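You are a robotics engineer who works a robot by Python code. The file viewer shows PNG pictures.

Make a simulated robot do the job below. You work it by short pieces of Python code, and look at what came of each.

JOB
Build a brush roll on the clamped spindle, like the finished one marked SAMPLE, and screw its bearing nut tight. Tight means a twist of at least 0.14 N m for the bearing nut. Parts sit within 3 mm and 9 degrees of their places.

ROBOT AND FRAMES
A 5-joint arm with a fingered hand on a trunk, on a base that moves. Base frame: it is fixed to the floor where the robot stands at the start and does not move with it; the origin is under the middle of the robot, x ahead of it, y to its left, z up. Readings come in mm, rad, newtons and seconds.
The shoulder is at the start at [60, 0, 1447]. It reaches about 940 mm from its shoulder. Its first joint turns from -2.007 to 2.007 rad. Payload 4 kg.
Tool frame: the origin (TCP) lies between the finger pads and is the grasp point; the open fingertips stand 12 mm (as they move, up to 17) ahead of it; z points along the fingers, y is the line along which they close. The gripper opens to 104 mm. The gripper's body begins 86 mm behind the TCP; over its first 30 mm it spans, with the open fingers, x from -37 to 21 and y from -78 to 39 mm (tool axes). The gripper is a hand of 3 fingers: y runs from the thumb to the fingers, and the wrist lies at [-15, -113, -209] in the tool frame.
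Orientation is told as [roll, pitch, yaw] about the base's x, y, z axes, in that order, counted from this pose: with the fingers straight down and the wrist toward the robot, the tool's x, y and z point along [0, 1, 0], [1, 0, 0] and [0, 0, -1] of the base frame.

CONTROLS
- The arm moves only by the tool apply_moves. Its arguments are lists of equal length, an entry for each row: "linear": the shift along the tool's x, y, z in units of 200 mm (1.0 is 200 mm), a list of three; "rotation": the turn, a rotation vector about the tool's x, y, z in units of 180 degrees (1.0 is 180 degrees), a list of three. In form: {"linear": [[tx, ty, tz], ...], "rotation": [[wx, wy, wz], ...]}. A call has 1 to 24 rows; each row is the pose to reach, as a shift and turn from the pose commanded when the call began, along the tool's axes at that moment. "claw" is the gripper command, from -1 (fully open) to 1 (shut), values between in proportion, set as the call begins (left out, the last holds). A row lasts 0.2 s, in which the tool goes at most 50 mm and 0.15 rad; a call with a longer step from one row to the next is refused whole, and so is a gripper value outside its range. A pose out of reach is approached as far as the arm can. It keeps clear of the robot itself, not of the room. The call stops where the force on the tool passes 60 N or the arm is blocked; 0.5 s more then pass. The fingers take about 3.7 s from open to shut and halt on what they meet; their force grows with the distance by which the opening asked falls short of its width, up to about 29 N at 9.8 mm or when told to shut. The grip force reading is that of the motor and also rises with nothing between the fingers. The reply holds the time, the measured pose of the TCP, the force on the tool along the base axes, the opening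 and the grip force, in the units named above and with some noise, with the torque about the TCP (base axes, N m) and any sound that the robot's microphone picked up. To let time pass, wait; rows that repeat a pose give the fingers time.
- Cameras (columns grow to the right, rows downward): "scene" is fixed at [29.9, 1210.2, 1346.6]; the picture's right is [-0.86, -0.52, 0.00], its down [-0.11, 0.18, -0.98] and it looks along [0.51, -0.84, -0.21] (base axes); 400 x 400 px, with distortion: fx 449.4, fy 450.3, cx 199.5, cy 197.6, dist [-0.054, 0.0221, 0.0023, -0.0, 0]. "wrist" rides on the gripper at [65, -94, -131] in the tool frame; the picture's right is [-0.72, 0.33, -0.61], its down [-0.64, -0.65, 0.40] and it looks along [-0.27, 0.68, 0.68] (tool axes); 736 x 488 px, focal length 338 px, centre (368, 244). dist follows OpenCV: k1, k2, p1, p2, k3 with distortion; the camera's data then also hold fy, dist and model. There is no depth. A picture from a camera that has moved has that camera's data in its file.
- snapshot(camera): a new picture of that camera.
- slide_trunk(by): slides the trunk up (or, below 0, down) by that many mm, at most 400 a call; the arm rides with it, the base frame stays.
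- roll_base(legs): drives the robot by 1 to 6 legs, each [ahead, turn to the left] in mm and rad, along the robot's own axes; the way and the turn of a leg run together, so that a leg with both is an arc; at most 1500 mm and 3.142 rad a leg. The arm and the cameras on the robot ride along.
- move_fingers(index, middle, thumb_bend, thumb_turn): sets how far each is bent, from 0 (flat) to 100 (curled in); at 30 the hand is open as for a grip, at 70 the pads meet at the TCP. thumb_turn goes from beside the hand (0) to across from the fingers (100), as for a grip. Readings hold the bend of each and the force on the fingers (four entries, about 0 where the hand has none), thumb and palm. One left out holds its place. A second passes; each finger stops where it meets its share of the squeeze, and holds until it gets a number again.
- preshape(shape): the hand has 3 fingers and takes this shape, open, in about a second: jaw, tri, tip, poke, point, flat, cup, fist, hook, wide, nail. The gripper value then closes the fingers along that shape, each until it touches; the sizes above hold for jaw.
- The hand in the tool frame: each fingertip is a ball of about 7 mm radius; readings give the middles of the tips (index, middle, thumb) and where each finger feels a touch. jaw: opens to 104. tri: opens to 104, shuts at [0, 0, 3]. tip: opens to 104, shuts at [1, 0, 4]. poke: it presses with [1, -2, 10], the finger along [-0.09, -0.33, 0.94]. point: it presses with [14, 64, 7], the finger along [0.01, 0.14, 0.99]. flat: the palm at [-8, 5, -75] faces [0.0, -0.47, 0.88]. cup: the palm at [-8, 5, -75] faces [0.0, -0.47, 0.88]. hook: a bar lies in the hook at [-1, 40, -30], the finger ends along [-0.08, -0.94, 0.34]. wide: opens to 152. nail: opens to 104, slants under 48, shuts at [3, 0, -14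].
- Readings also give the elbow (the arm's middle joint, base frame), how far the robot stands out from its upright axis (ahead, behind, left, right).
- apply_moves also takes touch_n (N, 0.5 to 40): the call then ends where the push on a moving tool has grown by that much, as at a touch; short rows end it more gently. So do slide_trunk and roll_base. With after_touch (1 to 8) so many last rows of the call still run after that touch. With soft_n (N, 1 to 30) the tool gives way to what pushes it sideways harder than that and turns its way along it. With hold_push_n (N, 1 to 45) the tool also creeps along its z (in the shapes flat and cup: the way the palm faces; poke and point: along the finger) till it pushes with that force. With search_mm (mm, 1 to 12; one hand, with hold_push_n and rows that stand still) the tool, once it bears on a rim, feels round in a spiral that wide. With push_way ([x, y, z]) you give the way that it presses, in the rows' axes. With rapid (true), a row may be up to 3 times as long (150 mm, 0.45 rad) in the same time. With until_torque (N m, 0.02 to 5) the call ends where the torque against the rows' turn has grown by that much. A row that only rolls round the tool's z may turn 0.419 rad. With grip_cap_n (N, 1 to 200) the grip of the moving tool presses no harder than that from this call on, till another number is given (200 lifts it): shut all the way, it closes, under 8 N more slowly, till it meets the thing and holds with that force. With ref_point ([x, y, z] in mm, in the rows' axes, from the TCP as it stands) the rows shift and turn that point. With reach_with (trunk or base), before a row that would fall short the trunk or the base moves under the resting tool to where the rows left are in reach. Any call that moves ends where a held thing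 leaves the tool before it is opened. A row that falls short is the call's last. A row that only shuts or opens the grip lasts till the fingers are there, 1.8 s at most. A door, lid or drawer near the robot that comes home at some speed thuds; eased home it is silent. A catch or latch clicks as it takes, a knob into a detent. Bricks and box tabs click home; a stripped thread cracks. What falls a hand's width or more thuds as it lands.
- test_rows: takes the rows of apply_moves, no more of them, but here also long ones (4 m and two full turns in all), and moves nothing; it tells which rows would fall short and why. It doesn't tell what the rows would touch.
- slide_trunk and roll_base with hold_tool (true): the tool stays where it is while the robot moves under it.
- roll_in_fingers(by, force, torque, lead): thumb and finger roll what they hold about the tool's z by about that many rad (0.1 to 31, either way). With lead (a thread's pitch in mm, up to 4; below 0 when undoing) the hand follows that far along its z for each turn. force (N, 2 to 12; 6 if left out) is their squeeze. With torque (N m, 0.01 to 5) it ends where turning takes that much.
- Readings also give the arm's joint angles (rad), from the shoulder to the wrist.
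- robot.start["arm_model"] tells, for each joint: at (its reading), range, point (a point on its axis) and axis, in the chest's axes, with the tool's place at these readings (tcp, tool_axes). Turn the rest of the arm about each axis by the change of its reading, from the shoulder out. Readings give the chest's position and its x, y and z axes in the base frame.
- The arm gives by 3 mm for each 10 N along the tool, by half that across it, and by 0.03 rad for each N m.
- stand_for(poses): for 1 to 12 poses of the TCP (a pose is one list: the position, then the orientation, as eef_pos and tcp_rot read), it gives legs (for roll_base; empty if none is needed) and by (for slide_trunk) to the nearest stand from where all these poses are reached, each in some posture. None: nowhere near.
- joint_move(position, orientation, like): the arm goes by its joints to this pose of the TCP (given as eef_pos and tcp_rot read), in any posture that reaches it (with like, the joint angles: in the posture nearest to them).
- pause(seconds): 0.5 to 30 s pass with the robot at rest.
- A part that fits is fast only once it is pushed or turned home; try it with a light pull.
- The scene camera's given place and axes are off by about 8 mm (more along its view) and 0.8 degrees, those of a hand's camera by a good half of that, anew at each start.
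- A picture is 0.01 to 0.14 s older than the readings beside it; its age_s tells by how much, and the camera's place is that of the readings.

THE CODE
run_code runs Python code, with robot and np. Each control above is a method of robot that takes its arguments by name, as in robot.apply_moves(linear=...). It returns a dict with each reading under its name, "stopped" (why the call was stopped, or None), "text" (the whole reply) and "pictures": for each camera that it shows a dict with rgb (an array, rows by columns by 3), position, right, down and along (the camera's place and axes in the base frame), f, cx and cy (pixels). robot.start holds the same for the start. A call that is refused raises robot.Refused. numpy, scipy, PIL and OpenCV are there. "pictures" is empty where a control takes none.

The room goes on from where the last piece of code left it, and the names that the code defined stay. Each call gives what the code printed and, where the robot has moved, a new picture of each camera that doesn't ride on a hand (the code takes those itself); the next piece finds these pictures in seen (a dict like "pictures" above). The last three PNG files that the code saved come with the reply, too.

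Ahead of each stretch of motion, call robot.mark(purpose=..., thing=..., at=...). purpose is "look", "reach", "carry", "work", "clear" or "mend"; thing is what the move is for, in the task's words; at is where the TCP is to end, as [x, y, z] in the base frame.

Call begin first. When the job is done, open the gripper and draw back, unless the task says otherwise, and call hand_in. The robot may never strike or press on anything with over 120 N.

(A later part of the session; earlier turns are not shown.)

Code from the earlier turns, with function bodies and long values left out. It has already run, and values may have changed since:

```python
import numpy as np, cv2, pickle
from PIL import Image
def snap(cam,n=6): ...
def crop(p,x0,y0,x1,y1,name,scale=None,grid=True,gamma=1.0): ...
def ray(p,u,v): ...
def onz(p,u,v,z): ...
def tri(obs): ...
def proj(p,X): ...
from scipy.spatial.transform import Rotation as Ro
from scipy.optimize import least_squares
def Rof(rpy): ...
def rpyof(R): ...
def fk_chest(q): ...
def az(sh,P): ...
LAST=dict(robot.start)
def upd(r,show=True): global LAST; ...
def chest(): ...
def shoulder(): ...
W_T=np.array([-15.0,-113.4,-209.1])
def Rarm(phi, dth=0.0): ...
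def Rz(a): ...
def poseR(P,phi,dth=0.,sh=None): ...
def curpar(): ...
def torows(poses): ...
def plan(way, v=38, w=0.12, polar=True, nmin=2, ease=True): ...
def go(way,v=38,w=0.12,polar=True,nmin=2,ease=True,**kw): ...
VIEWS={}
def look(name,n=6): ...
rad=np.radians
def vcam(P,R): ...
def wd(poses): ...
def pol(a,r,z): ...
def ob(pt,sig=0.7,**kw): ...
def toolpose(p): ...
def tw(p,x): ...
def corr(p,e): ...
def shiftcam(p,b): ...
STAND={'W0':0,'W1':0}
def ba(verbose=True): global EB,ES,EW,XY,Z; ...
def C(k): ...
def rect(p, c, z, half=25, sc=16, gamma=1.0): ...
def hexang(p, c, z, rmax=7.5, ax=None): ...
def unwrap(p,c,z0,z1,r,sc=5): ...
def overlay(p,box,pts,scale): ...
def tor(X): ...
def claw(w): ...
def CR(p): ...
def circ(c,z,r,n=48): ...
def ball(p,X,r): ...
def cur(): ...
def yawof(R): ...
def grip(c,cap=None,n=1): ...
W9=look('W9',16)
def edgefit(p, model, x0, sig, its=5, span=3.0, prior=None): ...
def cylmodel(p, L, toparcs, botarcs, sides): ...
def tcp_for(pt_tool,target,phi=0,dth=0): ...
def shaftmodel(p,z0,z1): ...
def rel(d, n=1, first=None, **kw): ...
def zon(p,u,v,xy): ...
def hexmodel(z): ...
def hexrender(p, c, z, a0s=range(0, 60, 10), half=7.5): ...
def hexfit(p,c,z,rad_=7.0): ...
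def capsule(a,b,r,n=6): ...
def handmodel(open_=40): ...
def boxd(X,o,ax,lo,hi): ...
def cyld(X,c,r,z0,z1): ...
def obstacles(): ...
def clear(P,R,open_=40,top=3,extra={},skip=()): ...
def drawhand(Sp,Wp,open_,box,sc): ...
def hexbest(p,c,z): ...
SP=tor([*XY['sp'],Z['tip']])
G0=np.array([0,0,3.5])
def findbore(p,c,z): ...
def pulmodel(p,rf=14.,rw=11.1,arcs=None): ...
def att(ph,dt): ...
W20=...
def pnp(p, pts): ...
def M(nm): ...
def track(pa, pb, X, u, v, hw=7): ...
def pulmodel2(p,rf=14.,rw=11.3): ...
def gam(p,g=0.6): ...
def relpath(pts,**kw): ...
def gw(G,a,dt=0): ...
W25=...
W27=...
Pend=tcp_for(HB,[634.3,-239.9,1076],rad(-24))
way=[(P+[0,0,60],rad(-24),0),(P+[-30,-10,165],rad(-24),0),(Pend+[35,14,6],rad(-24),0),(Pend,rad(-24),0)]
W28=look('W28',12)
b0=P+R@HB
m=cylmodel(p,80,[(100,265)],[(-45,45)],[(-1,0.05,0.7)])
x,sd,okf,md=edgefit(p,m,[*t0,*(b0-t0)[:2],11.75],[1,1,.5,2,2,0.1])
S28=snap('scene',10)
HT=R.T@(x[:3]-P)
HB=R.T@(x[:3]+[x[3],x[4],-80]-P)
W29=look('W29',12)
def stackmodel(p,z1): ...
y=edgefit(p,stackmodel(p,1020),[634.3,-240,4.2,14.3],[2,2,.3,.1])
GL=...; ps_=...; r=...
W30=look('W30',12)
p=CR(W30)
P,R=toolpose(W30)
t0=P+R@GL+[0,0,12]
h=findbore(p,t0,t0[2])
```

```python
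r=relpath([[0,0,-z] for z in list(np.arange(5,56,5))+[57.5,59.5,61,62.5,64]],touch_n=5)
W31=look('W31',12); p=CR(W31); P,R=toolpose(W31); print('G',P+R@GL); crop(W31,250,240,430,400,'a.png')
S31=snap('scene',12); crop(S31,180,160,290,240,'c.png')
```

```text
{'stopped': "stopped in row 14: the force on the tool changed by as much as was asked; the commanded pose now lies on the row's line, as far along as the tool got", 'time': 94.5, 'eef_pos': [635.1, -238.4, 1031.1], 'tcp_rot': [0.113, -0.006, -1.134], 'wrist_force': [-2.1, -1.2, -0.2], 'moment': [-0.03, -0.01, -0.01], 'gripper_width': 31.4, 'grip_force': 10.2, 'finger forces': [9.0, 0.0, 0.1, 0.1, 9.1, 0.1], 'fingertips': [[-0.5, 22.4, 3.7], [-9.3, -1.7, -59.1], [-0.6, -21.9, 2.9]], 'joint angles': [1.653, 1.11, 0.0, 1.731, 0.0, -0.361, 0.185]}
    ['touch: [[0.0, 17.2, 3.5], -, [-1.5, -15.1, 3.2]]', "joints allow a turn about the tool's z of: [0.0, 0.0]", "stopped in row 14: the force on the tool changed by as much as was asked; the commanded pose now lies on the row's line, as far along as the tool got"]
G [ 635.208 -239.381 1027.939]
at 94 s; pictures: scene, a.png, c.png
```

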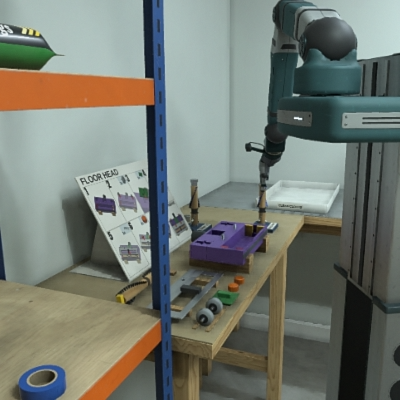

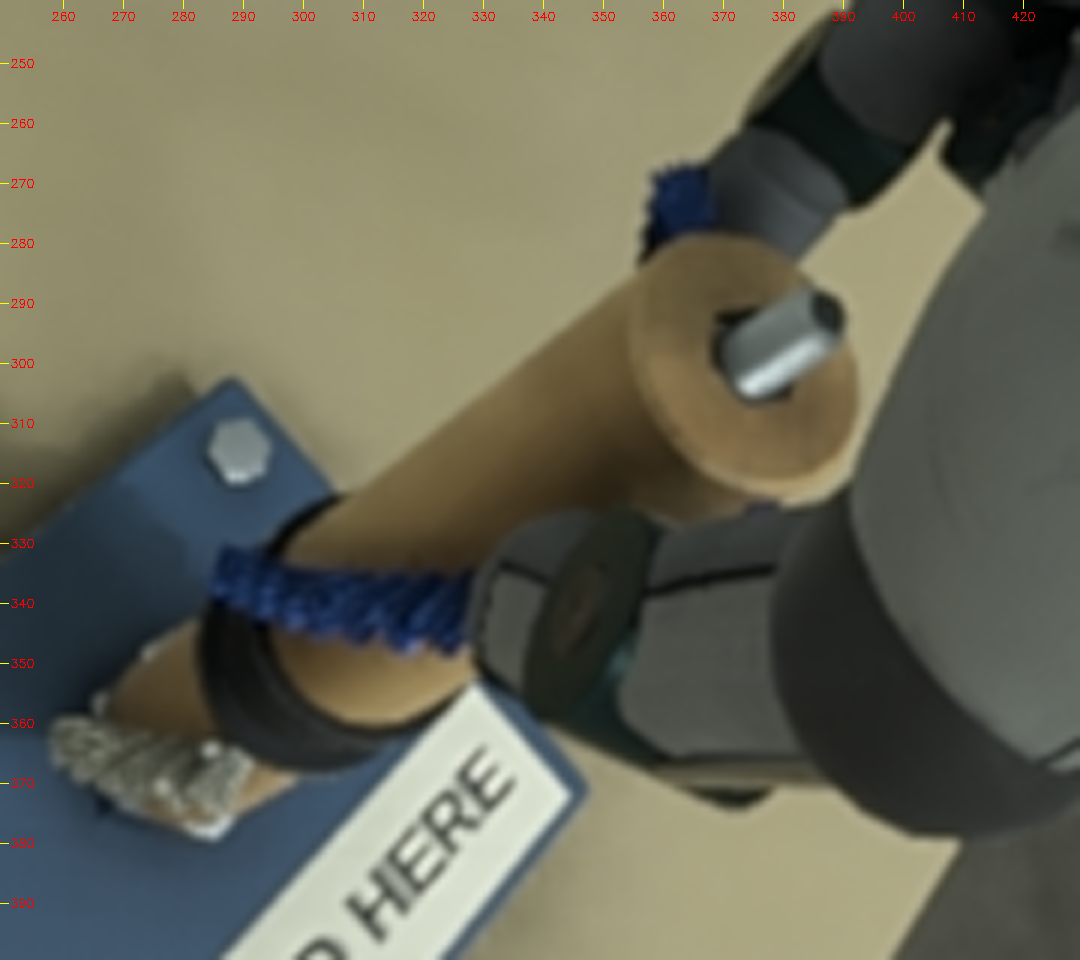

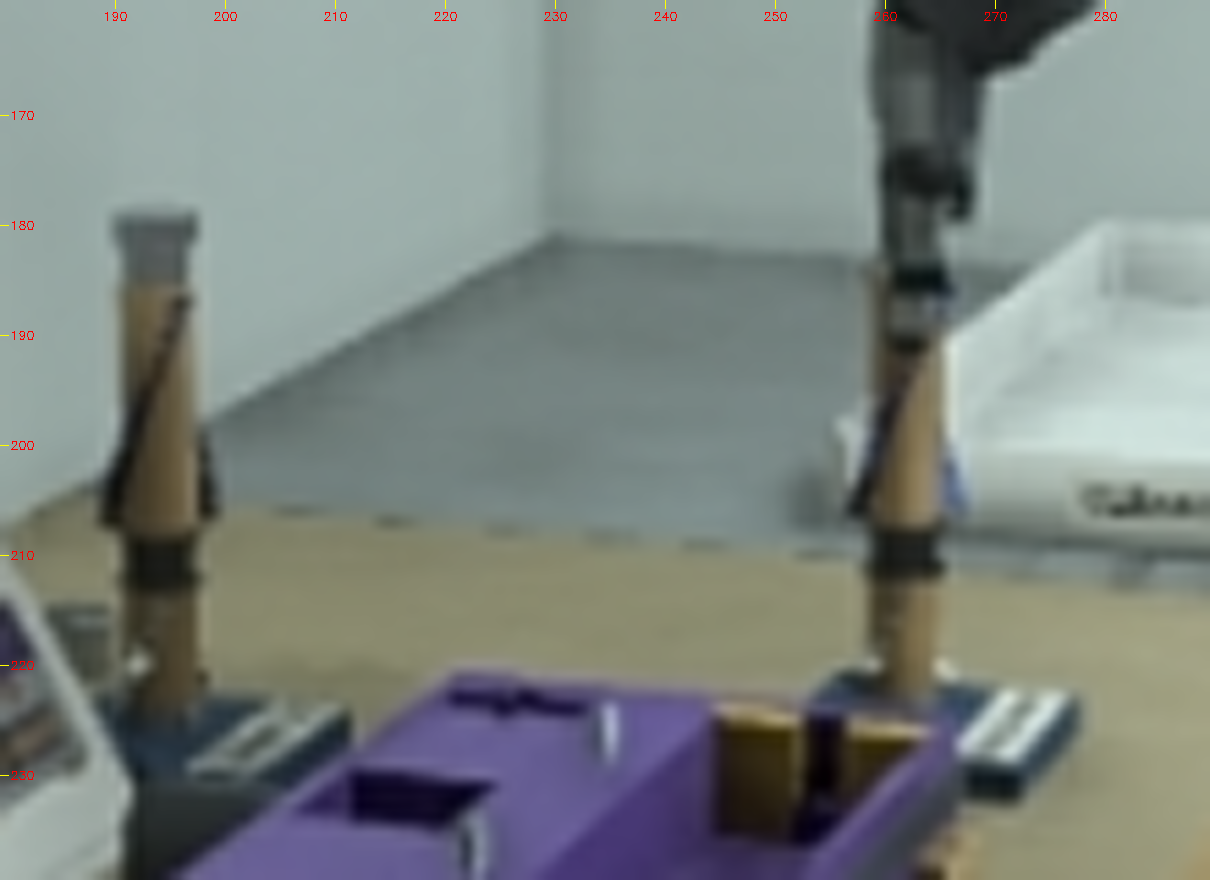

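```python
ob('long/longtop',W25=tuple(proj(CR(W25),[754.508,-196.457,Z['longtop']])),sig=1.0)
def hexm(z):
    def m(x):
        V=[np.array([x[0]+x[3]*np.cos(rad(x[2]+60*k)),x[1]+x[3]*np.sin(rad(x[2]+60*k)),z]) for k in range(7)]
        return [np.linspace(V[k],V[k+1],12)[2:-2] for k in range(6)]
    return m
def nutfit(p,c,z,r=13.8):
    best=None
    for a in range(0,60,10):
        y,sd,okf,md=edgefit(p,hexm(z),[c[0],c[1],a,r],[3,3,30,1]); sc=md/okf**2
        if best is None or sc<best[0]: best=(sc,y,okf,md)
    return best[1:]
for k,uv in (('W25',(194,182)),('W9',(90.7,111.5))):
    q=CR(VIEWS[k]); y=nutfit(q,onz(q,*uv,Z['nuttop']),Z['nuttop']); print(k,y,proj(q,[*y[0][:2],Z['nuttop']]))
    if k=='W25': ob('nut/nuttop',W25=tuple(proj(q,[*y[0][:2],Z['nuttop']])),sig=0.6)
q=CR(W25); V=np.array([onz(q,u,v,Z['samtop']) for u,v in ((52,39),(109.5,63.5),(109,94),(45,104.5))]); print(V,(V[0]+V[3])/2,np.linalg.norm(V[0]-V[3]),M('sam/samtop'))
ob('sam/samtop',W25=tuple(proj(q,(V[0]+V[3])/2)),sig=3); ob('nut/nuttop',W20=(263.5,22.5),sig=1); ob('long/longtop',W20=(236.6,120.3),sig=1); ob('sp/tip',W20=(320.7,313),sig=1); ob('tb/table',W25=(303,76),W20=(354.5,120),sig=1)
ba(False); OBST=obstacles(); NU=M('nut/nuttop'); print(NU,M('sam/samtop'),M('sp/tip'),Z['table'])
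q=CR(W25); Image.fromarray(overlay(q,(165,160,225,220),[(l,(255,0,0)) for l in hexm(NU[2])([*NU[:2],y[0][2],13.8])]+[(circ(NU,Z['table'],10.5),(0,255,0))],14)).save('a.png')
sh=shoulder()
for ph in(-20,-10,0,10,20,30):
    for dt in(0,-5,-10):
        P=tcp_for(G0,[NU[0],NU[1],894],rad(ph),rad(dt)); R=poseR(P,rad(ph),rad(dt)); W=P+R@W_T
        print(ph,dt,'wrist r',round(np.hypot(*(W-sh)[:2])),'z',round(W[2]),'yaw',round(yawof(R)),clear(P,R,40,2,skip=('table',)))
```

```text
W25 (array([ 928.7  , -198.55 ,   18.147,   13.926]), np.float64(1.0), np.float64(0.1757009324408166)) [194.341 181.653]
W9 (array([ 926.585, -195.931,   19.032,   13.794]), np.float64(1.0), np.float64(0.09299778756946223)) [ 90.876 111.756]
[[ 855.688 -116.023 1060.278]
 [ 844.5   -125.208 1060.278]
 [ 831.724 -119.899 1060.278]
 [ 829.743 -105.813 1060.278]] [ 842.715 -110.918 1060.278] 27.8816731303631 [ 838.806 -109.336 1060.278]
EW [-0.255 -0.722 -8.755 -2.946 -1.394  0.151] +- [0.351 0.413 0.734 1.322 1.022 0.912]
ES [ 0.65   5.483 -5.875 -5.376  6.351 10.843]
EB [[2.076544778807072, -2.6181088372175756, 1.9675146078137695], [0.488644236623447, 1.2164387134560772, 1.064222719200997]] cost 59.04571600756769
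  off ('W0', 'nut/nuttop') [2.091 1.864]
  off ('W3', 'short/shorttop') [-1.265 -0.2  ]
  off ('W15', 'tbl/table') [-0.172  1.454]
  off ('W25', 'nut/nuttop') [-0.952  1.649]
[ 926.493 -197.246  897.562] [ 840.198 -110.62  1060.331] [ 634.412 -240.767 1048.745] 877.7569980300767
-20 0 wrist r 638 z 1098 yaw -52 [(4.1, 'cyl', 'sample'), (6.5, 'cam', 'sample')]
-20 -5 wrist r 656 z 1109 yaw -52 [(13.8, 'cyl', 'sample'), (17.5, 'ball', 'sample')]
-20 -10 wrist r 676 z 1117 yaw -53 [(25.5, 'cyl', 'sample'), (29.5, 'ball', 'sample')]
-10 0 wrist r 646 z 1104 yaw -44 [(5.3, 'cyl', 'sample'), (7.6, 'cam', 'sample')]
-10 -5 wrist r 665 z 1113 yaw -44 [(16.3, 'cyl', 'sample'), (20.3, 'cam', 'sample')]
-10 -10 wrist r 685 z 1121 yaw -44 [(29.8, 'cyl', 'sample'), (31.5, 'cam', 'sample')]
0 0 wrist r 651 z 1107 yaw -36 [(4.4, 'cyl', 'sample'), (5.9, 'cam', 'sample')]
0 -5 wrist r 670 z 1116 yaw -36 [(14.5, 'cam', 'sample'), (16.5, 'cyl', 'sample')]
0 -10 wrist r 689 z 1123 yaw -36 [(24.1, 'cam', 'sample'), (31.5, 'cyl', 'sample')]
10 0 wrist r 651 z 1107 yaw -27 [(0.8, 'cyl', 'sample'), (1.7, 'cam', 'sample')]
10 -5 wrist r 670 z 1116 yaw -27 [(7.6, 'cam', 'sample'), (14.0, 'cyl', 'sample')]
10 -10 wrist r 689 z 1123 yaw -27 [(14.5, 'cam', 'sample'), (29.2, 'cyl', 'sample')]
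20 0 wrist r 647 z 1105 yaw -19 [(-5.1, 'cyl', 'sample'), (-4.3, 'cam', 'sample')]
20 -5 wrist r 665 z 1114 yaw -19 [(0.5, 'cam', 'sample'), (8.6, 'cyl', 'sample')]
20 -10 wrist r 685 z 1122 yaw -18 [(4.1, 'cam', 'sample'), (23.6, 'cyl', 'sample')]
30 0 wrist r 638 z 1100 yaw -10 [(-12.8, 'cyl', 'sample'), (-10.4, 'cam', 'sample')]
30 -5 wrist r 656 z 1110 yaw -10 [(-4.7, 'cam', 'sample'), (-1.0, 'cyl', 'sample')]
30 -10 wrist r 676 z 1119 yaw -10 [(-5.3, 'cam', 'sample'), (14.2, 'cyl', 'sample')]
at 94 s; pictures: a.png
```

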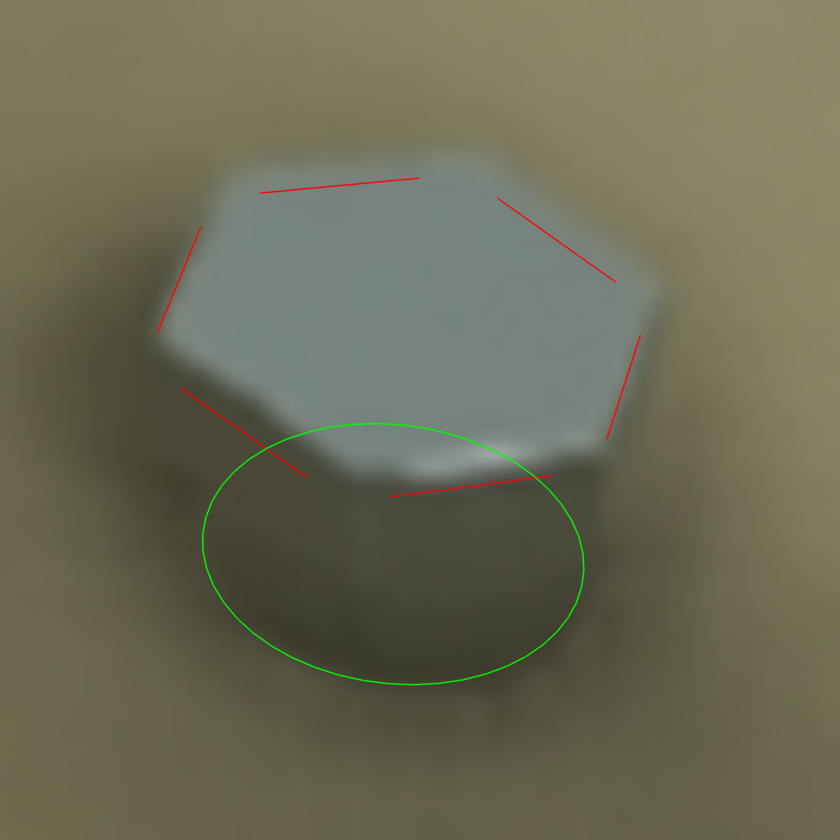

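```python
NU=np.array([927,-197,898.])
for ph in(-30,-40,-45,-50,-55):
    for dt in(0,-3,-6):
        P=tcp_for(G0,[NU[0],NU[1],894],rad(ph),rad(dt)); R=poseR(P,rad(ph),rad(dt)); W=P+R@W_T
        print(ph,dt,'wrist r',round(np.hypot(*(W-sh)[:2])),'z',round(W[2]),'yaw',round(yawof(R)),clear(P,R,40,3,skip=('table',)))
q=CR(W25); c0=(V[0]+V[3])/2
print('head underside',zon(q,53,136,onz(q,45,104.5,1060.3)[:2]))
c0=(onz(q,52,39,1060.3)+onz(q,45,104.5,1060.3))/2
Image.fromarray(overlay(q,(0,20,180,200),[(circ(c0,1040,10.7),(255,0,0)),(circ(c0,1038.3,12),(0,255,0))],5)).save('a.png')
```

```text
-30 0 wrist r 626 z 1090 yaw -60 [(-0.1, 'cyl', 'sample'), (2.8, 'cam', 'sample'), (6.5, 'ball', 'sample')]
-30 -3 wrist r 637 z 1097 yaw -60 [(5.2, 'cyl', 'sample'), (9.5, 'ball', 'sample'), (11.8, 'cam', 'sample')]
-30 -6 wrist r 647 z 1103 yaw -60 [(11.0, 'cyl', 'sample'), (14.3, 'ball', 'sample'), (21.6, 'cam', 'sample')]
-40 0 wrist r 610 z 1077 yaw -68 [(-5.2, 'cam', 'sample'), (-1.0, 'cyl', 'sample'), (8.9, 'ball', 'sample')]
-40 -3 wrist r 620 z 1085 yaw -68 [(0.5, 'cyl', 'sample'), (3.8, 'cam', 'sample'), (8.0, 'ball', 'sample')]
-40 -6 wrist r 630 z 1092 yaw -68 [(4.2, 'cyl', 'sample'), (9.4, 'ball', 'sample'), (13.0, 'cam', 'sample')]
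-45 0 wrist r 601 z 1068 yaw -72 [(-10.1, 'cam', 'sample'), (-0.3, 'cyl', 'sample'), (13.1, 'ball', 'sample')]
-45 -3 wrist r 610 z 1077 yaw -72 [(-1.9, 'cam', 'sample'), (-0.1, 'cyl', 'sample'), (9.8, 'ball', 'sample')]
-45 -6 wrist r 620 z 1084 yaw -72 [(1.7, 'cyl', 'sample'), (7.5, 'cam', 'sample'), (8.8, 'ball', 'sample')]
-50 0 wrist r 590 z 1058 yaw -75 [(-13.0, 'cam', 'sample'), (0.7, 'cyl', 'sample'), (16.9, 'ball', 'sample')]
-50 -3 wrist r 599 z 1067 yaw -75 [(-7.3, 'cam', 'sample'), (0.7, 'cyl', 'sample'), (14.5, 'ball', 'sample')]
-50 -6 wrist r 609 z 1075 yaw -75 [(0.5, 'cam', 'sample'), (0.6, 'cyl', 'sample'), (10.9, 'ball', 'sample')]
-55 0 wrist r 580 z 1045 yaw -78 [(-17.7, 'cam', 'sample'), (1.3, 'cyl', 'sample'), (16.7, 'palm', 'sample')]
-55 -3 wrist r 588 z 1055 yaw -78 [(-11.5, 'cam', 'sample'), (1.4, 'cyl', 'sample'), (18.3, 'ball', 'sample')]
-55 -6 wrist r 596 z 1064 yaw -78 [(-5.5, 'cam', 'sample'), (1.3, 'cyl', 'sample'), (15.9, 'ball', 'sample')]
head underside [ 828.768 -105.578 1050.848]
at 94 s; pictures: a.png
```

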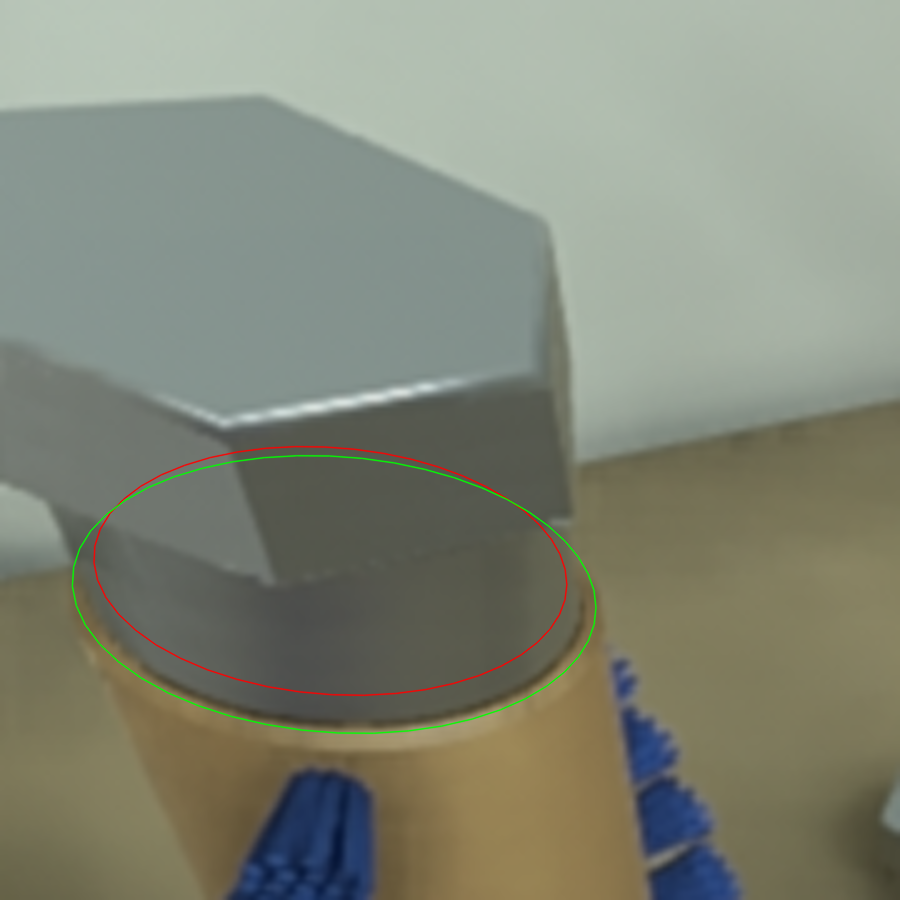

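```python
NU=(onz(CR(W25),194.3,181.7,900)+onz(CR(W9),90.9,111.8,900)+onz(CR(W20),263.5,22.5,900))/3; print(NU)
STACK=1038; EX=dict(spindle=lambda X:np.minimum(cyld(X,[634.3,-239.7],3,890,1050),cyld(X,[634.3,-239.7],16.5,890,STACK)))
P,R=cur()
way=[(P+[1,0,40],rad(-10.5),0),(P+[60,0,72],rad(-9),rad(-1)),gw([NU[0],NU[1],1130],-7,-5)]
ps_=plan(way,v=45); print(len(ps_),wd(ps_),sorted(clear(a,b,44,1,EX)[0] for a,b in ps_)[:4]); t=robot.test_rows(**torows(ps_))['text']; print(t)
print([clear(ps_[-1][0]-[0,0,d],ps_[-1][1],42,1,skip=('table',))[0] for d in (100,150,180,200,220,234)])
if 'every row' in t:
    robot.mark(purpose='clear',thing='long brush sleeve',at=way[0][0].tolist()); grip(claw(43),200)
    robot.mark(purpose='reach',thing='bearing nut',at=[NU[0],NU[1],899]); go(way,v=45)
    W32=look('W32',10); STAND['W32']=2; p=CR(W32); P,R=toolpose(W32); print('G',P+R@G0,LAST['chest position']); print(nutfit(p,NU,900)); crop(W32,0,0,736,488,'a.png',scale=2)
    print(proj(p,M('sam/samtop')))
```

```text
[ 923.272 -196.457  900.   ]
10 [503, 495, 513, 536, 561, 586, 612, 639, 660, 671] [(6.3, 'index', 'spindle'), (28.4, 'thumb', 'spindle'), (49.7, 'thumb', 'spindle'), (73.8, 'index', 'wall')]
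every row is in reach
fingertips at the last pose, as now bent (base frame): [[938.0, -208.0, 1128.0], [916.0, -206.0, 1191.0], [905.0, -180.0, 1132.0]]
[(59.2, 'thumb', 'sample'), (56.6, 'cam', 'sign'), (39.5, 'cam', 'sample'), (27.3, 'cam', 'sample'), (21.2, 'cam', 'sample'), (15.4, 'cyl', 'sample')]
{'stopped': None, 'time': 95.8, 'eef_pos': [636.8, -237.4, 1031.3], 'tcp_rot': [0.113, -0.006, -1.134], 'wrist_force': [0.7, -0.2, 0.5], 'moment': [0.0, -0.04, 0.01], 'gripper_width': 43.6, 'grip_force': 0.1, 'finger forces': [0.0, 0.0, 0.0, 0.0, 0.0, 0.1], 'fingertips': [[-0.4, 28.3, 4.3], [-8.8, -3.1, -48.0], [-0.5, -29.0, 3.5]], 'joint angles': [1.651, 1.11, 0.0, 1.73, 0.0, -0.361, 0.185]}
    ['mean force: [-0.73, -0.17, -0.02]', "joints allow a turn about the tool's z of: [0.0, 0.0]"]
{'stopped': None, 'time': 98.3, 'eef_pos': [920.5, -197.0, 1134.1], 'tcp_rot': [0.063, 0.087, -0.722], 'wrist_force': [0.0, -0.5, -0.4], 'moment': [-0.01, -0.02, 0.03], 'gripper_width': 43.8, 'grip_force': 0.1, 'finger forces': [0.1, 0.0, 0.0, 0.1, 0.0, 0.0], 'fingertips': [[-0.4, 28.3, 4.3], [-9.0, -4.2, -48.2], [-0.5, -29.0, 3.5]], 'joint angles': [1.297, 1.304, 0.0, 0.803, 0.0, 0.471, 0.117]}
    ["joints allow a turn about the tool's z of: [0.0, 0.0]"]
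G [ 921.318 -197.358 1130.025] [249.4, 196.9, 1445.8]
(array([ 924.45 , -196.409,   18.219,   13.65 ]), np.float64(1.0), np.float64(0.2601512224456213))
[166.101 534.589]
at 98 s; pictures: scene, a.png
```

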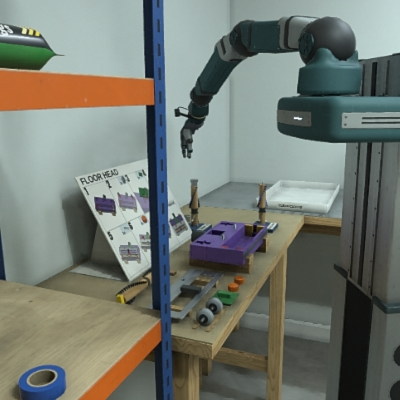

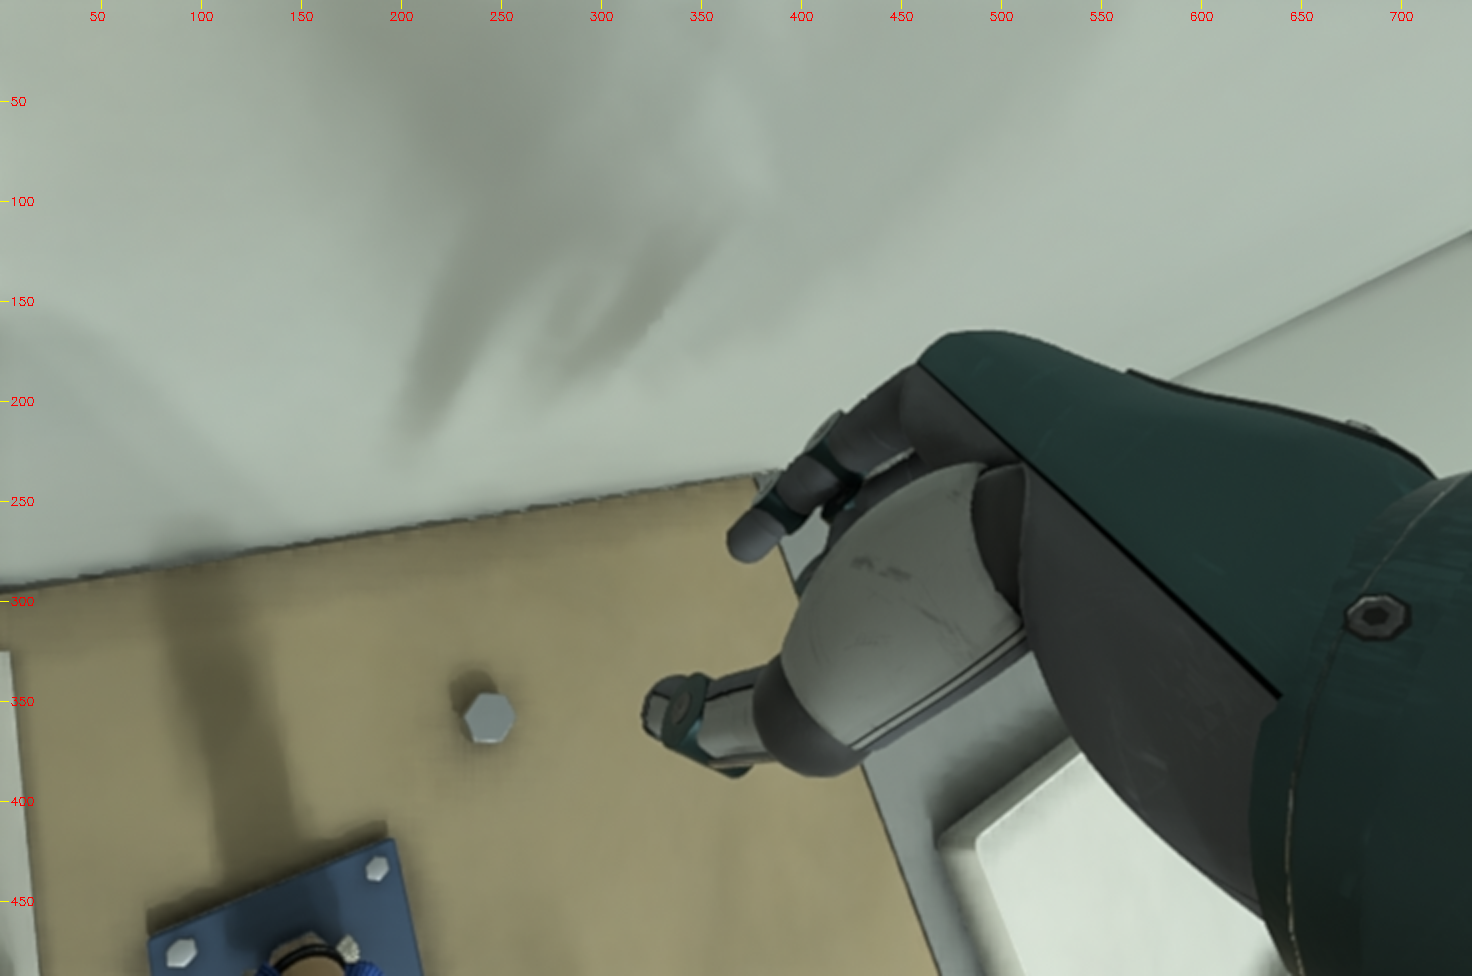

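```python
print([clear(P-[0,0,d],R,42,1,skip=('table',))[0] for d in (150,180,195)])
r=upd(robot.slide_trunk(by=-195)); print(LAST['chest position'])
W33=look('W33',12); STAND['W33']=2; p=CR(W33); P,R=toolpose(W33); print('G',P+R@G0); y=nutfit(p,NU,900); print(y); crop(W33,280,250,420,390,'a.png')
S33=snap('scene',10); crop(S33,165,135,235,225,'c.png')
```

```text
[(56.8, 'cyl', 'sample'), (37.8, 'cam', 'sample'), (27.9, 'cam', 'sample')]
{'stopped': None, 'time': 101.4, 'eef_pos': [921.7, -196.7, 938.2], 'tcp_rot': [0.063, 0.084, -0.725], 'wrist_force': [0.5, 0.0, -0.6], 'moment': [0.02, 0.02, 0.0], 'gripper_width': 43.8, 'grip_force': 0.0, 'finger forces': [0.0, 0.0, 0.0, 0.1, 0.0, 0.1], 'fingertips': [[-0.4, 28.3, 4.3], [-9.0, -4.2, -48.2], [-0.5, -29.0, 3.5]], 'joint angles': [1.295, 1.3, 0.0, 0.806, 0.0, 0.469, 0.119]}
[249.5, 197.3, 1251.2]
G [ 922.858 -195.997  935.474]
(array([ 925.331, -194.829,   19.186,   13.529]), np.float64(1.0), np.float64(0.1776146073765392))
at 101 s; pictures: scene, a.png, c.png
```

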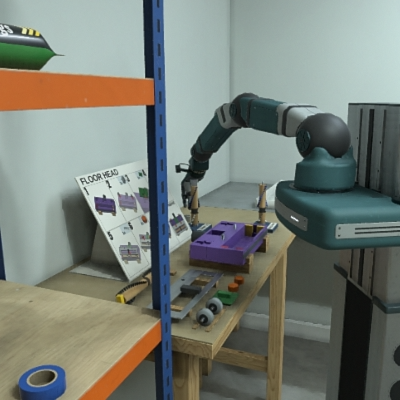

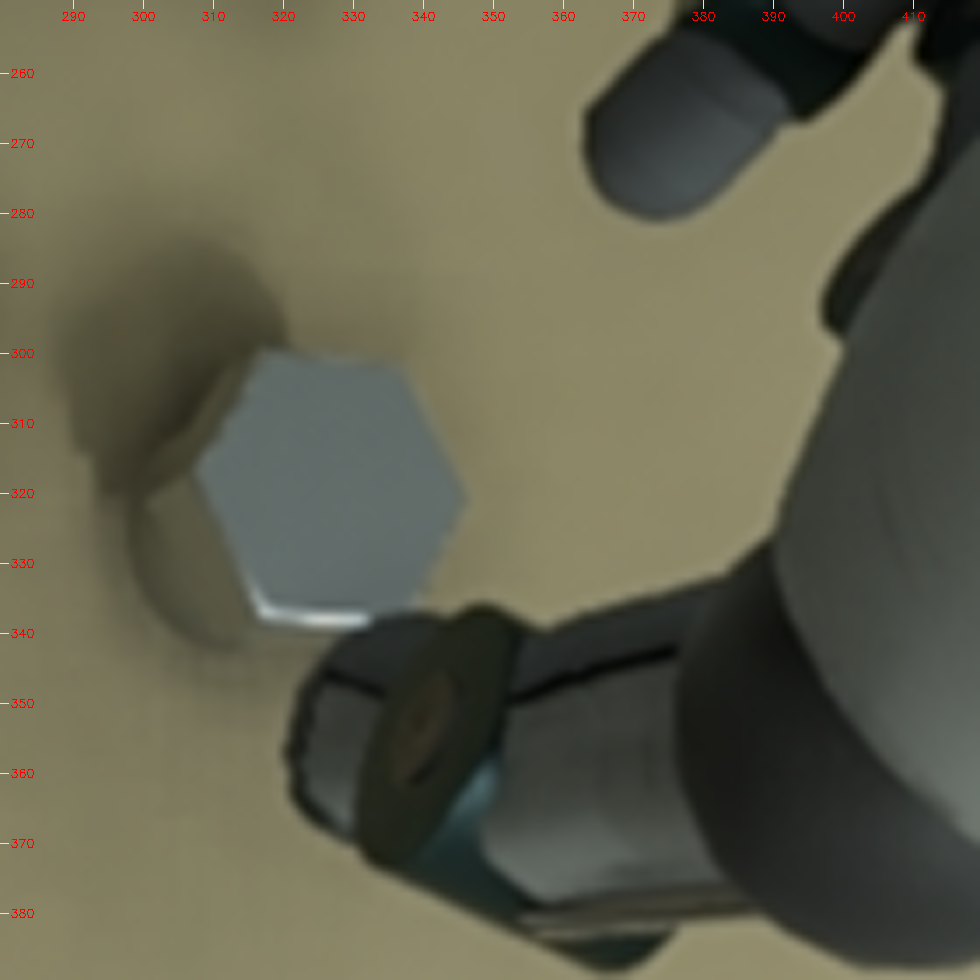

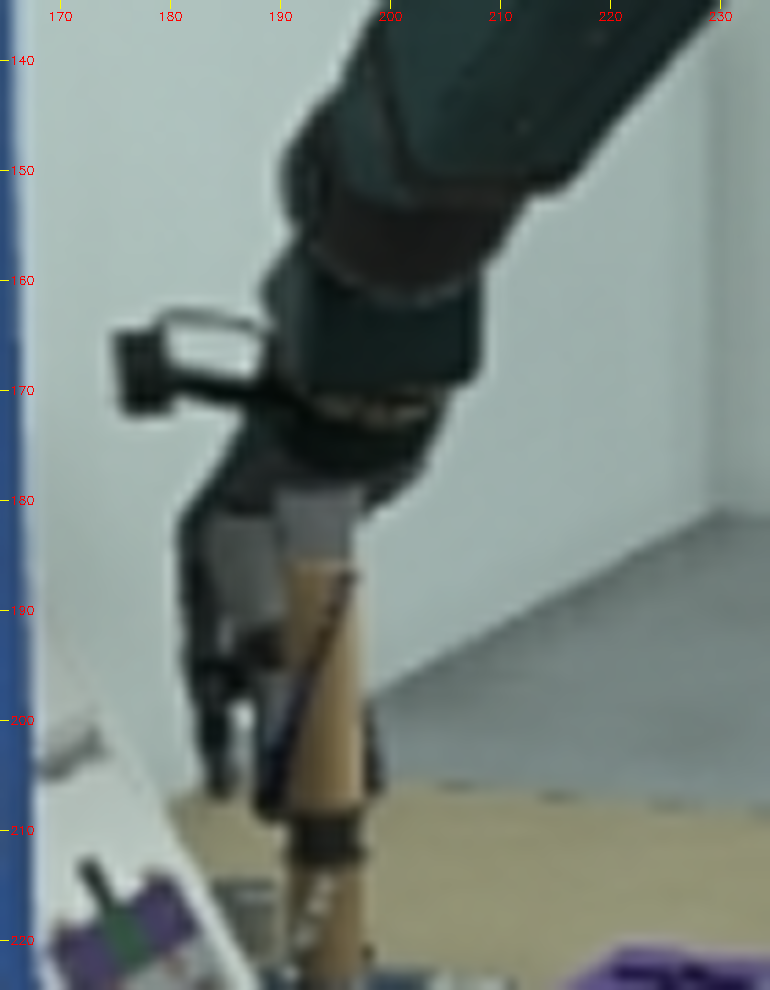

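```python
r=rel([0,0,-39.5],n=8,first=[2.2,1.2,0],touch_n=3,claw=claw(39))
W34=look('W34',12); STAND['W34']=2; p=CR(W34); P,R=toolpose(W34); G=P+R@G0; print('G',G); y=nutfit(p,NU+[1.5,1,0],900); print(y,R.T@(np.array([*y[0][:2],G[2]])-G)); crop(W34,300,250,430,380,'a.png')
if not r['stopped'] and np.linalg.norm(y[0][:2]-G[:2])<2.5 and abs(G[2]-896)<2:
    grip(1,8)
    W35=look('W35',12); p=CR(W35); P,R=toolpose(W35); print(nutfit(p,y[0][:2],900)); crop(W35,300,250,430,380,'b.png')
```

```text
{'stopped': None, 'time': 103.5, 'eef_pos': [924.2, -194.1, 900.0], 'tcp_rot': [0.066, 0.086, -0.722], 'wrist_force': [0.4, 0.5, 0.4], 'moment': [0.0, -0.01, 0.01], 'gripper_width': 36.6, 'grip_force': 0.0, 'finger forces': [0.1, 0.0, 0.0, 0.1, 0.0, 0.0], 'fingertips': [[-0.1, 25.7, 3.7], [-9.6, -3.7, -47.5], [0.7, -25.9, 2.8]], 'joint angles': [1.292, 1.401, 0.0, 0.726, 0.0, 0.45, 0.122]}
    ["joints allow a turn about the tool's z of: [0.0, 0.0]"]
G [ 924.146 -194.955  893.829]
(array([ 924.655, -194.821,   18.694,   13.203]), np.float64(0.9583333333333334), np.float64(0.1903811223753984)) [0.438 0.292 0.004]
at 104 s; pictures: scene, a.png
```

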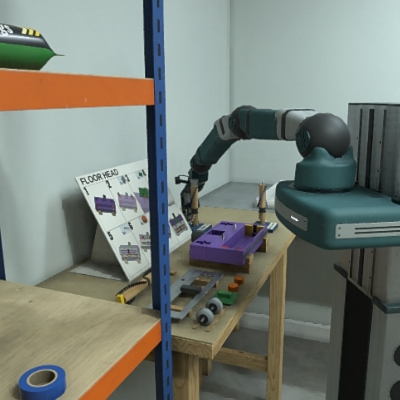

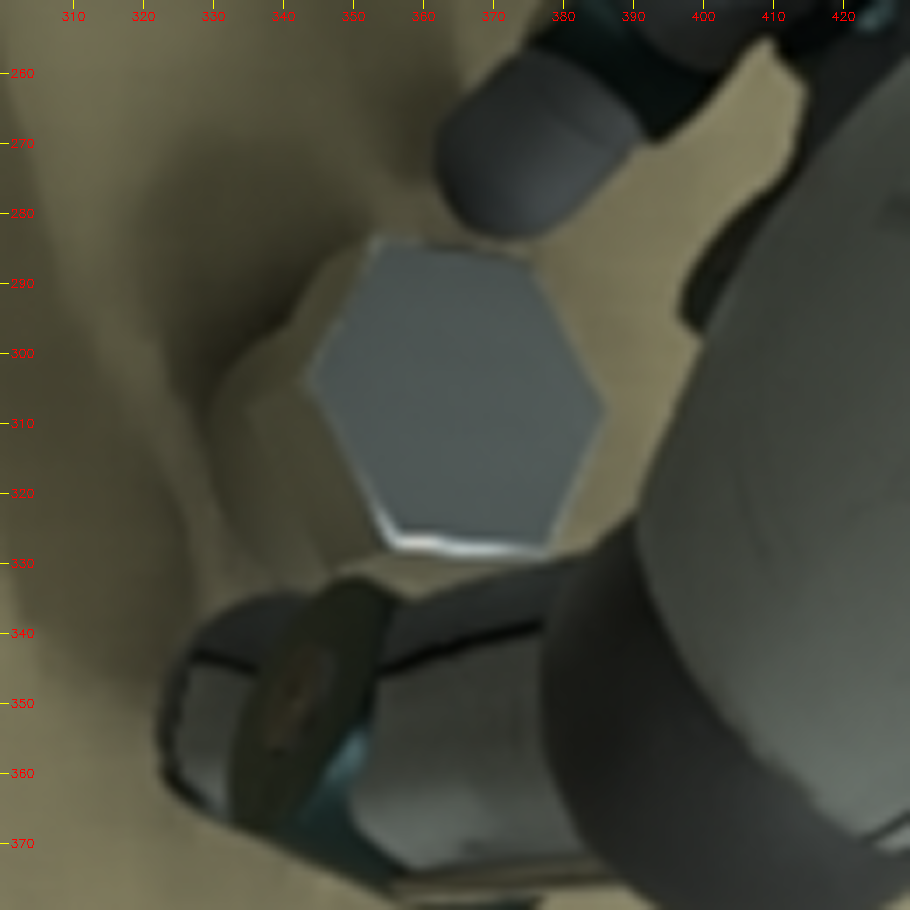

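```python
grip(1,8)
W35=look('W35',12); p=CR(W35); P,R=toolpose(W35); print(P+R@G0,nutfit(p,y[0][:2],900)); crop(W35,300,250,430,380,'b.png',gamma=0.7)
```

```text
{'stopped': None, 'time': 104.8, 'eef_pos': [924.1, -194.0, 900.0], 'tcp_rot': [0.066, 0.086, -0.722], 'wrist_force': [0.2, 0.3, 1.4], 'moment': [-0.01, 0.03, 0.03], 'gripper_width': 23.6, 'grip_force': 4.6, 'finger forces': [6.0, 0.0, 0.0, 0.1, 5.8, 0.0], 'fingertips': [[1.3, 17.2, 4.5], [-9.1, -4.5, -51.6], [0.5, -17.3, 1.8]], 'joint angles': [1.292, 1.401, 0.0, 0.726, 0.0, 0.449, 0.122]}
    ['mean force: [0.17, -0.11, 0.12]', 'touch: [[0.2, 12.0, 2.8], -, [-2.1, -13.3, 2.4]]', "joints allow a turn about the tool's z of: [0.0, 0.0]"]
[ 923.953 -194.87   893.74 ] (array([ 922.745, -196.518,    7.204,   15.002]), np.float64(0.75), np.float64(0.35962793364867124))
at 105 s; pictures: scene, b.png
```

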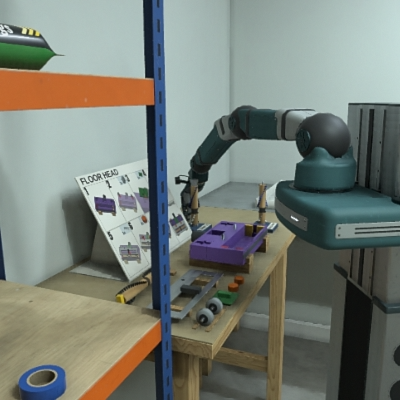

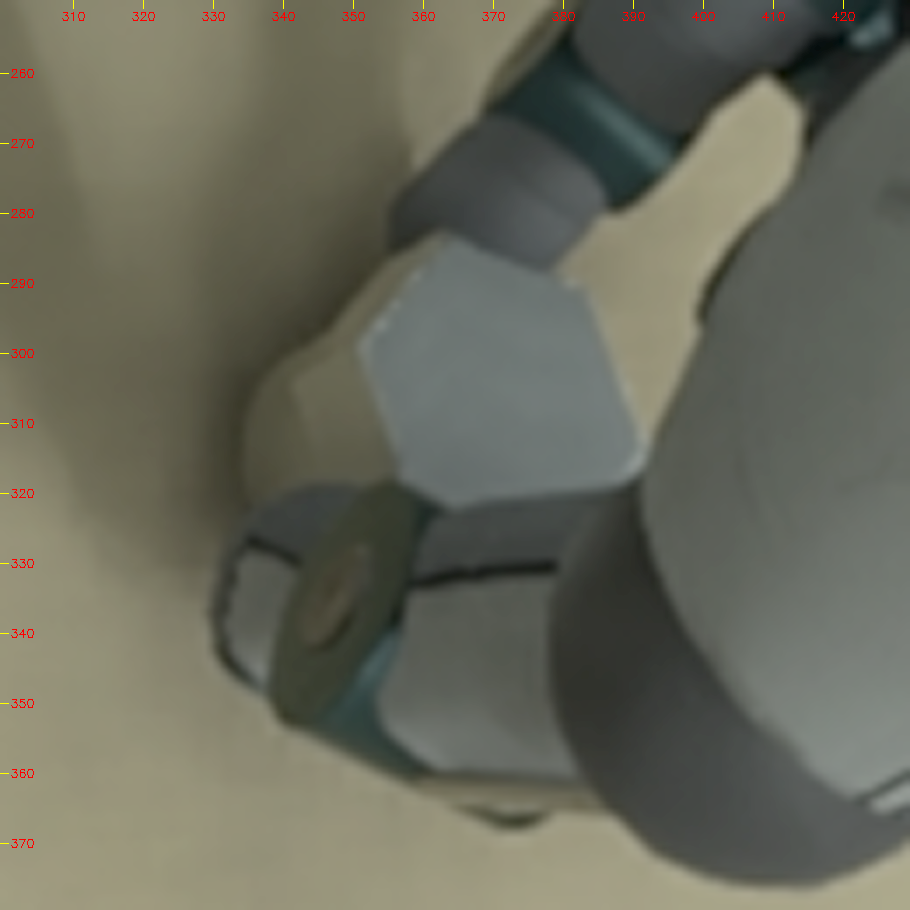

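```python
def nutpts(x,Rh=13.5,hh=8.,H=22.):
    Rn=Ro.from_rotvec([-x[4],x[3],0]).as_matrix()@Rz(rad(x[5]))
    V=lambda k,dz=0:x[:3]+Rn@np.array([Rh*np.cos(rad(60*k)),Rh*np.sin(rad(60*k)),-dz]); return Rn,V
def nutmodel(p,tops,lows,arc,rb=11.,H=22.):
    def m(x):
        Rn,V=nutpts(x); a=Rn[:,2]; d=p['position']-x[:3]; e1=d-(d@a)*a; e1/=np.linalg.norm(e1); e2=np.cross(a,e1)
        out=[V(k)+np.outer(np.linspace(f0,f1,10),V(k+1)-V(k)) for k,f0,f1 in tops]+[V(k,8)+np.outer(np.linspace(f0,f1,8),V(k+1)-V(k)) for k,f0,f1 in lows]
        if arc: t=rad(np.arange(arc[0],arc[1],5)); out.append(x[:3]-(H-.2)*a+rb*(np.outer(np.cos(t),e1)+np.outer(np.sin(t),e2)))
        return out
    return m
def nutinit(p,x0,vs):
    return least_squares(lambda x:np.r_[np.ravel([proj(p,nutpts(x)[1](k,dz))-[u,v] for k,dz,u,v in vs])/0.6,(x-x0)/[3,3,3,.2,.2,30]],x0).x
# k=0 is the far corner (B), k=1 A, k=2 F, k=3 E, k=5 C
p=gam(CR(W34)); x0=nutinit(p,np.array([925,-196,897.5,0,0,-41.]),[(0,0,374.8,286),(1,0,353.3,283),(2,0,342.7,304),(3,0,355.3,327.3),(4,0,377.7,329),(5,0,386.3,308)])
m=nutmodel(p,[(k,.15,.85) for k in range(6)],[(1,.2,.8)],(-65,25)); x4,sd,okf,md=edgefit(p,m,x0,[3,3,3,.2,.2,30]); print(x0,x4,sd,okf,md); i1=overlay(p,(320,270,400,345),[(l,(255,0,0)) for l in m(x4)],9)
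p=gam(CR(W35)); x0=nutinit(p,np.array([925,-196,897.5,0,0,-55.]),[(0,0,383.2,291),(1,0,363.3,282.5),(2,0,350.3,299.2),(2,8,341.5,304.3),(5,0,392,314.5)])
m=nutmodel(p,[(0,.15,.85),(1,.15,.85),(2,.15,.7),(5,.15,.85)],[(1,.2,.8)],(-65,-5)); x5,sd,okf,md=edgefit(p,m,x0,[3,3,3,.2,.2,30]); print(x0,x5,sd,okf,md); i2=overlay(p,(320,270,400,345),[(l,(255,0,0)) for l in m(x5)],9)
P,R=toolpose(W35); a=nutpts(x5)[0][:,2]; print('axis in tool',R.T@a,'head centre in tool',R.T@(x5[:3]-4*a-P))
Image.fromarray(np.hstack([i1,i2])).save('a.png')
```

```text
[ 924.681 -195.783  898.836   -0.005    0.018  -40.907] [ 925.374 -197.205  896.471    0.012    0.012  -41.09 ] [0.115 0.337 0.515 0.01  0.006 0.979] 0.9186046511627907 0.18288755366316262
[ 922.894 -197.361  901.781    0.037   -0.059  -52.72 ] [ 924.391 -201.012  896.553    0.037   -0.039  -51.932] [0.257 0.627 0.939 0.014 0.007 1.25 ] 0.95 0.11928844753448896
axis in tool [ 0.062 -0.032 -0.998] head centre in tool [-4.347  4.261  4.033]
at 105 s; pictures: a.png
```

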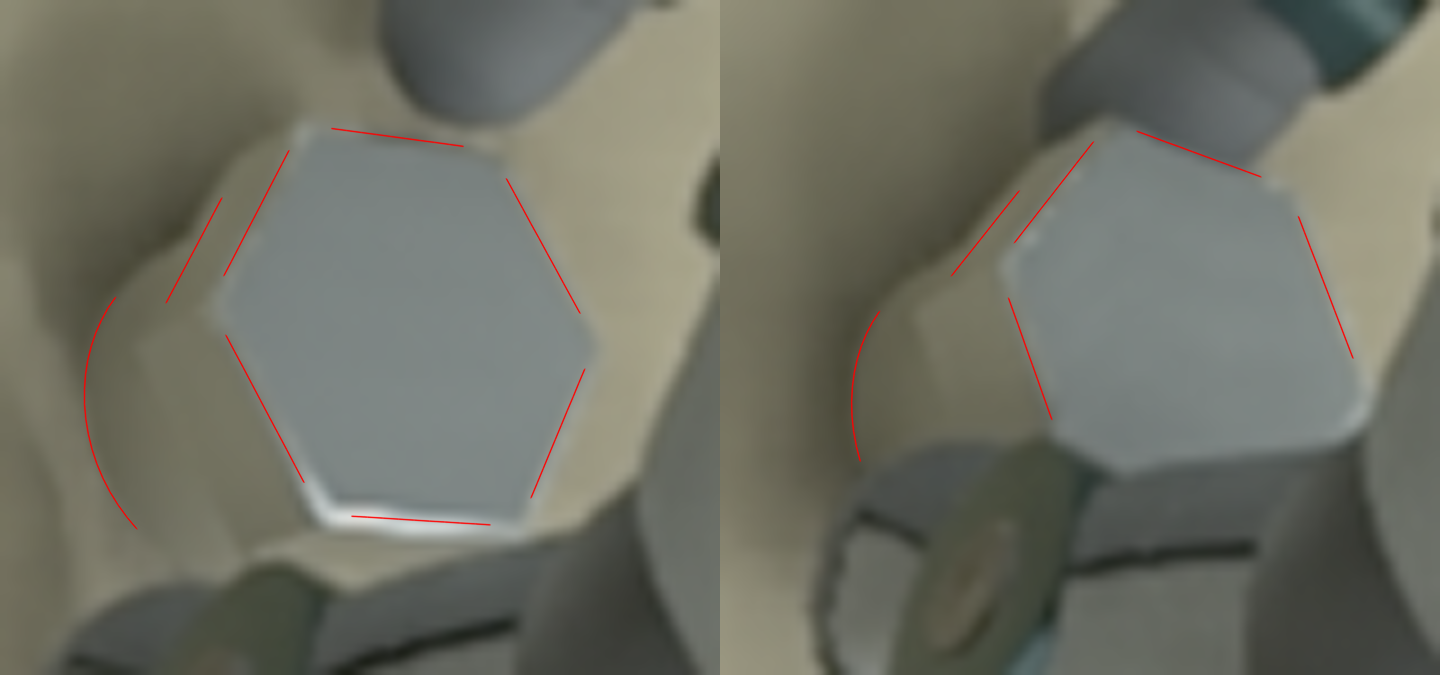

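```python
robot.mark(purpose='carry',thing='bearing nut',at=[634,-240,1070])
r=rel([0,0,14],n=2)
W36=look('W36',12); p=gam(CR(W36)); P,R=toolpose(W36); P5,R5=toolpose(W35)
def nutinhand(p,P,R,x0,arc=(-65,-5)):
    m=nutmodel(p,[(0,.15,.85),(1,.15,.85),(2,.15,.7),(5,.15,.85)],[(1,.2,.8)],arc); x,sd,okf,md=edgefit(p,m,x0,[2,2,2,.1,.1,20]); a=nutpts(x)[0][:,2]
    print(x,okf,md,'axis in tool',R.T@a,'head centre in tool',R.T@(x[:3]-4*a-P)); return x,m
x6,m=nutinhand(p,P,R,np.r_[P+R@R5.T@(x5[:3]-P5),x5[3:]])
Image.fromarray(np.hstack([i2,overlay(p,(320,270,400,345),[(l,(255,0,0)) for l in m(x6)],9)])).save('a.png')
```

```text
{'stopped': None, 'time': 105.6, 'eef_pos': [923.3, -195.6, 913.0], 'tcp_rot': [0.066, 0.084, -0.723], 'wrist_force': [-0.5, 0.2, -0.2], 'moment': [-0.01, 0.0, 0.01], 'gripper_width': 25.4, 'grip_force': 3.4, 'finger forces': [2.6, 0.1, 0.1, 0.1, 2.5, 0.0], 'fingertips': [[-0.2, 17.5, 4.0], [-8.0, -3.7, -55.2], [-0.1, -18.9, 2.0]], 'joint angles': [1.293, 1.365, 0.0, 0.757, 0.0, 0.456, 0.12]}
    ['touch: [[-0.8, 11.6, 3.5], -, [-2.1, -12.5, 2.2]]', "joints allow a turn about the tool's z of: [0.0, 0.0]"]
[ 925.393 -201.189  913.599    0.209   -0.034  -60.242] 0.9166666666666666 0.2652885578816835 axis in tool [ 0.178  0.096 -0.979] head centre in tool [-3.659  4.178  3.356]
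at 106 s; pictures: scene, a.png
```

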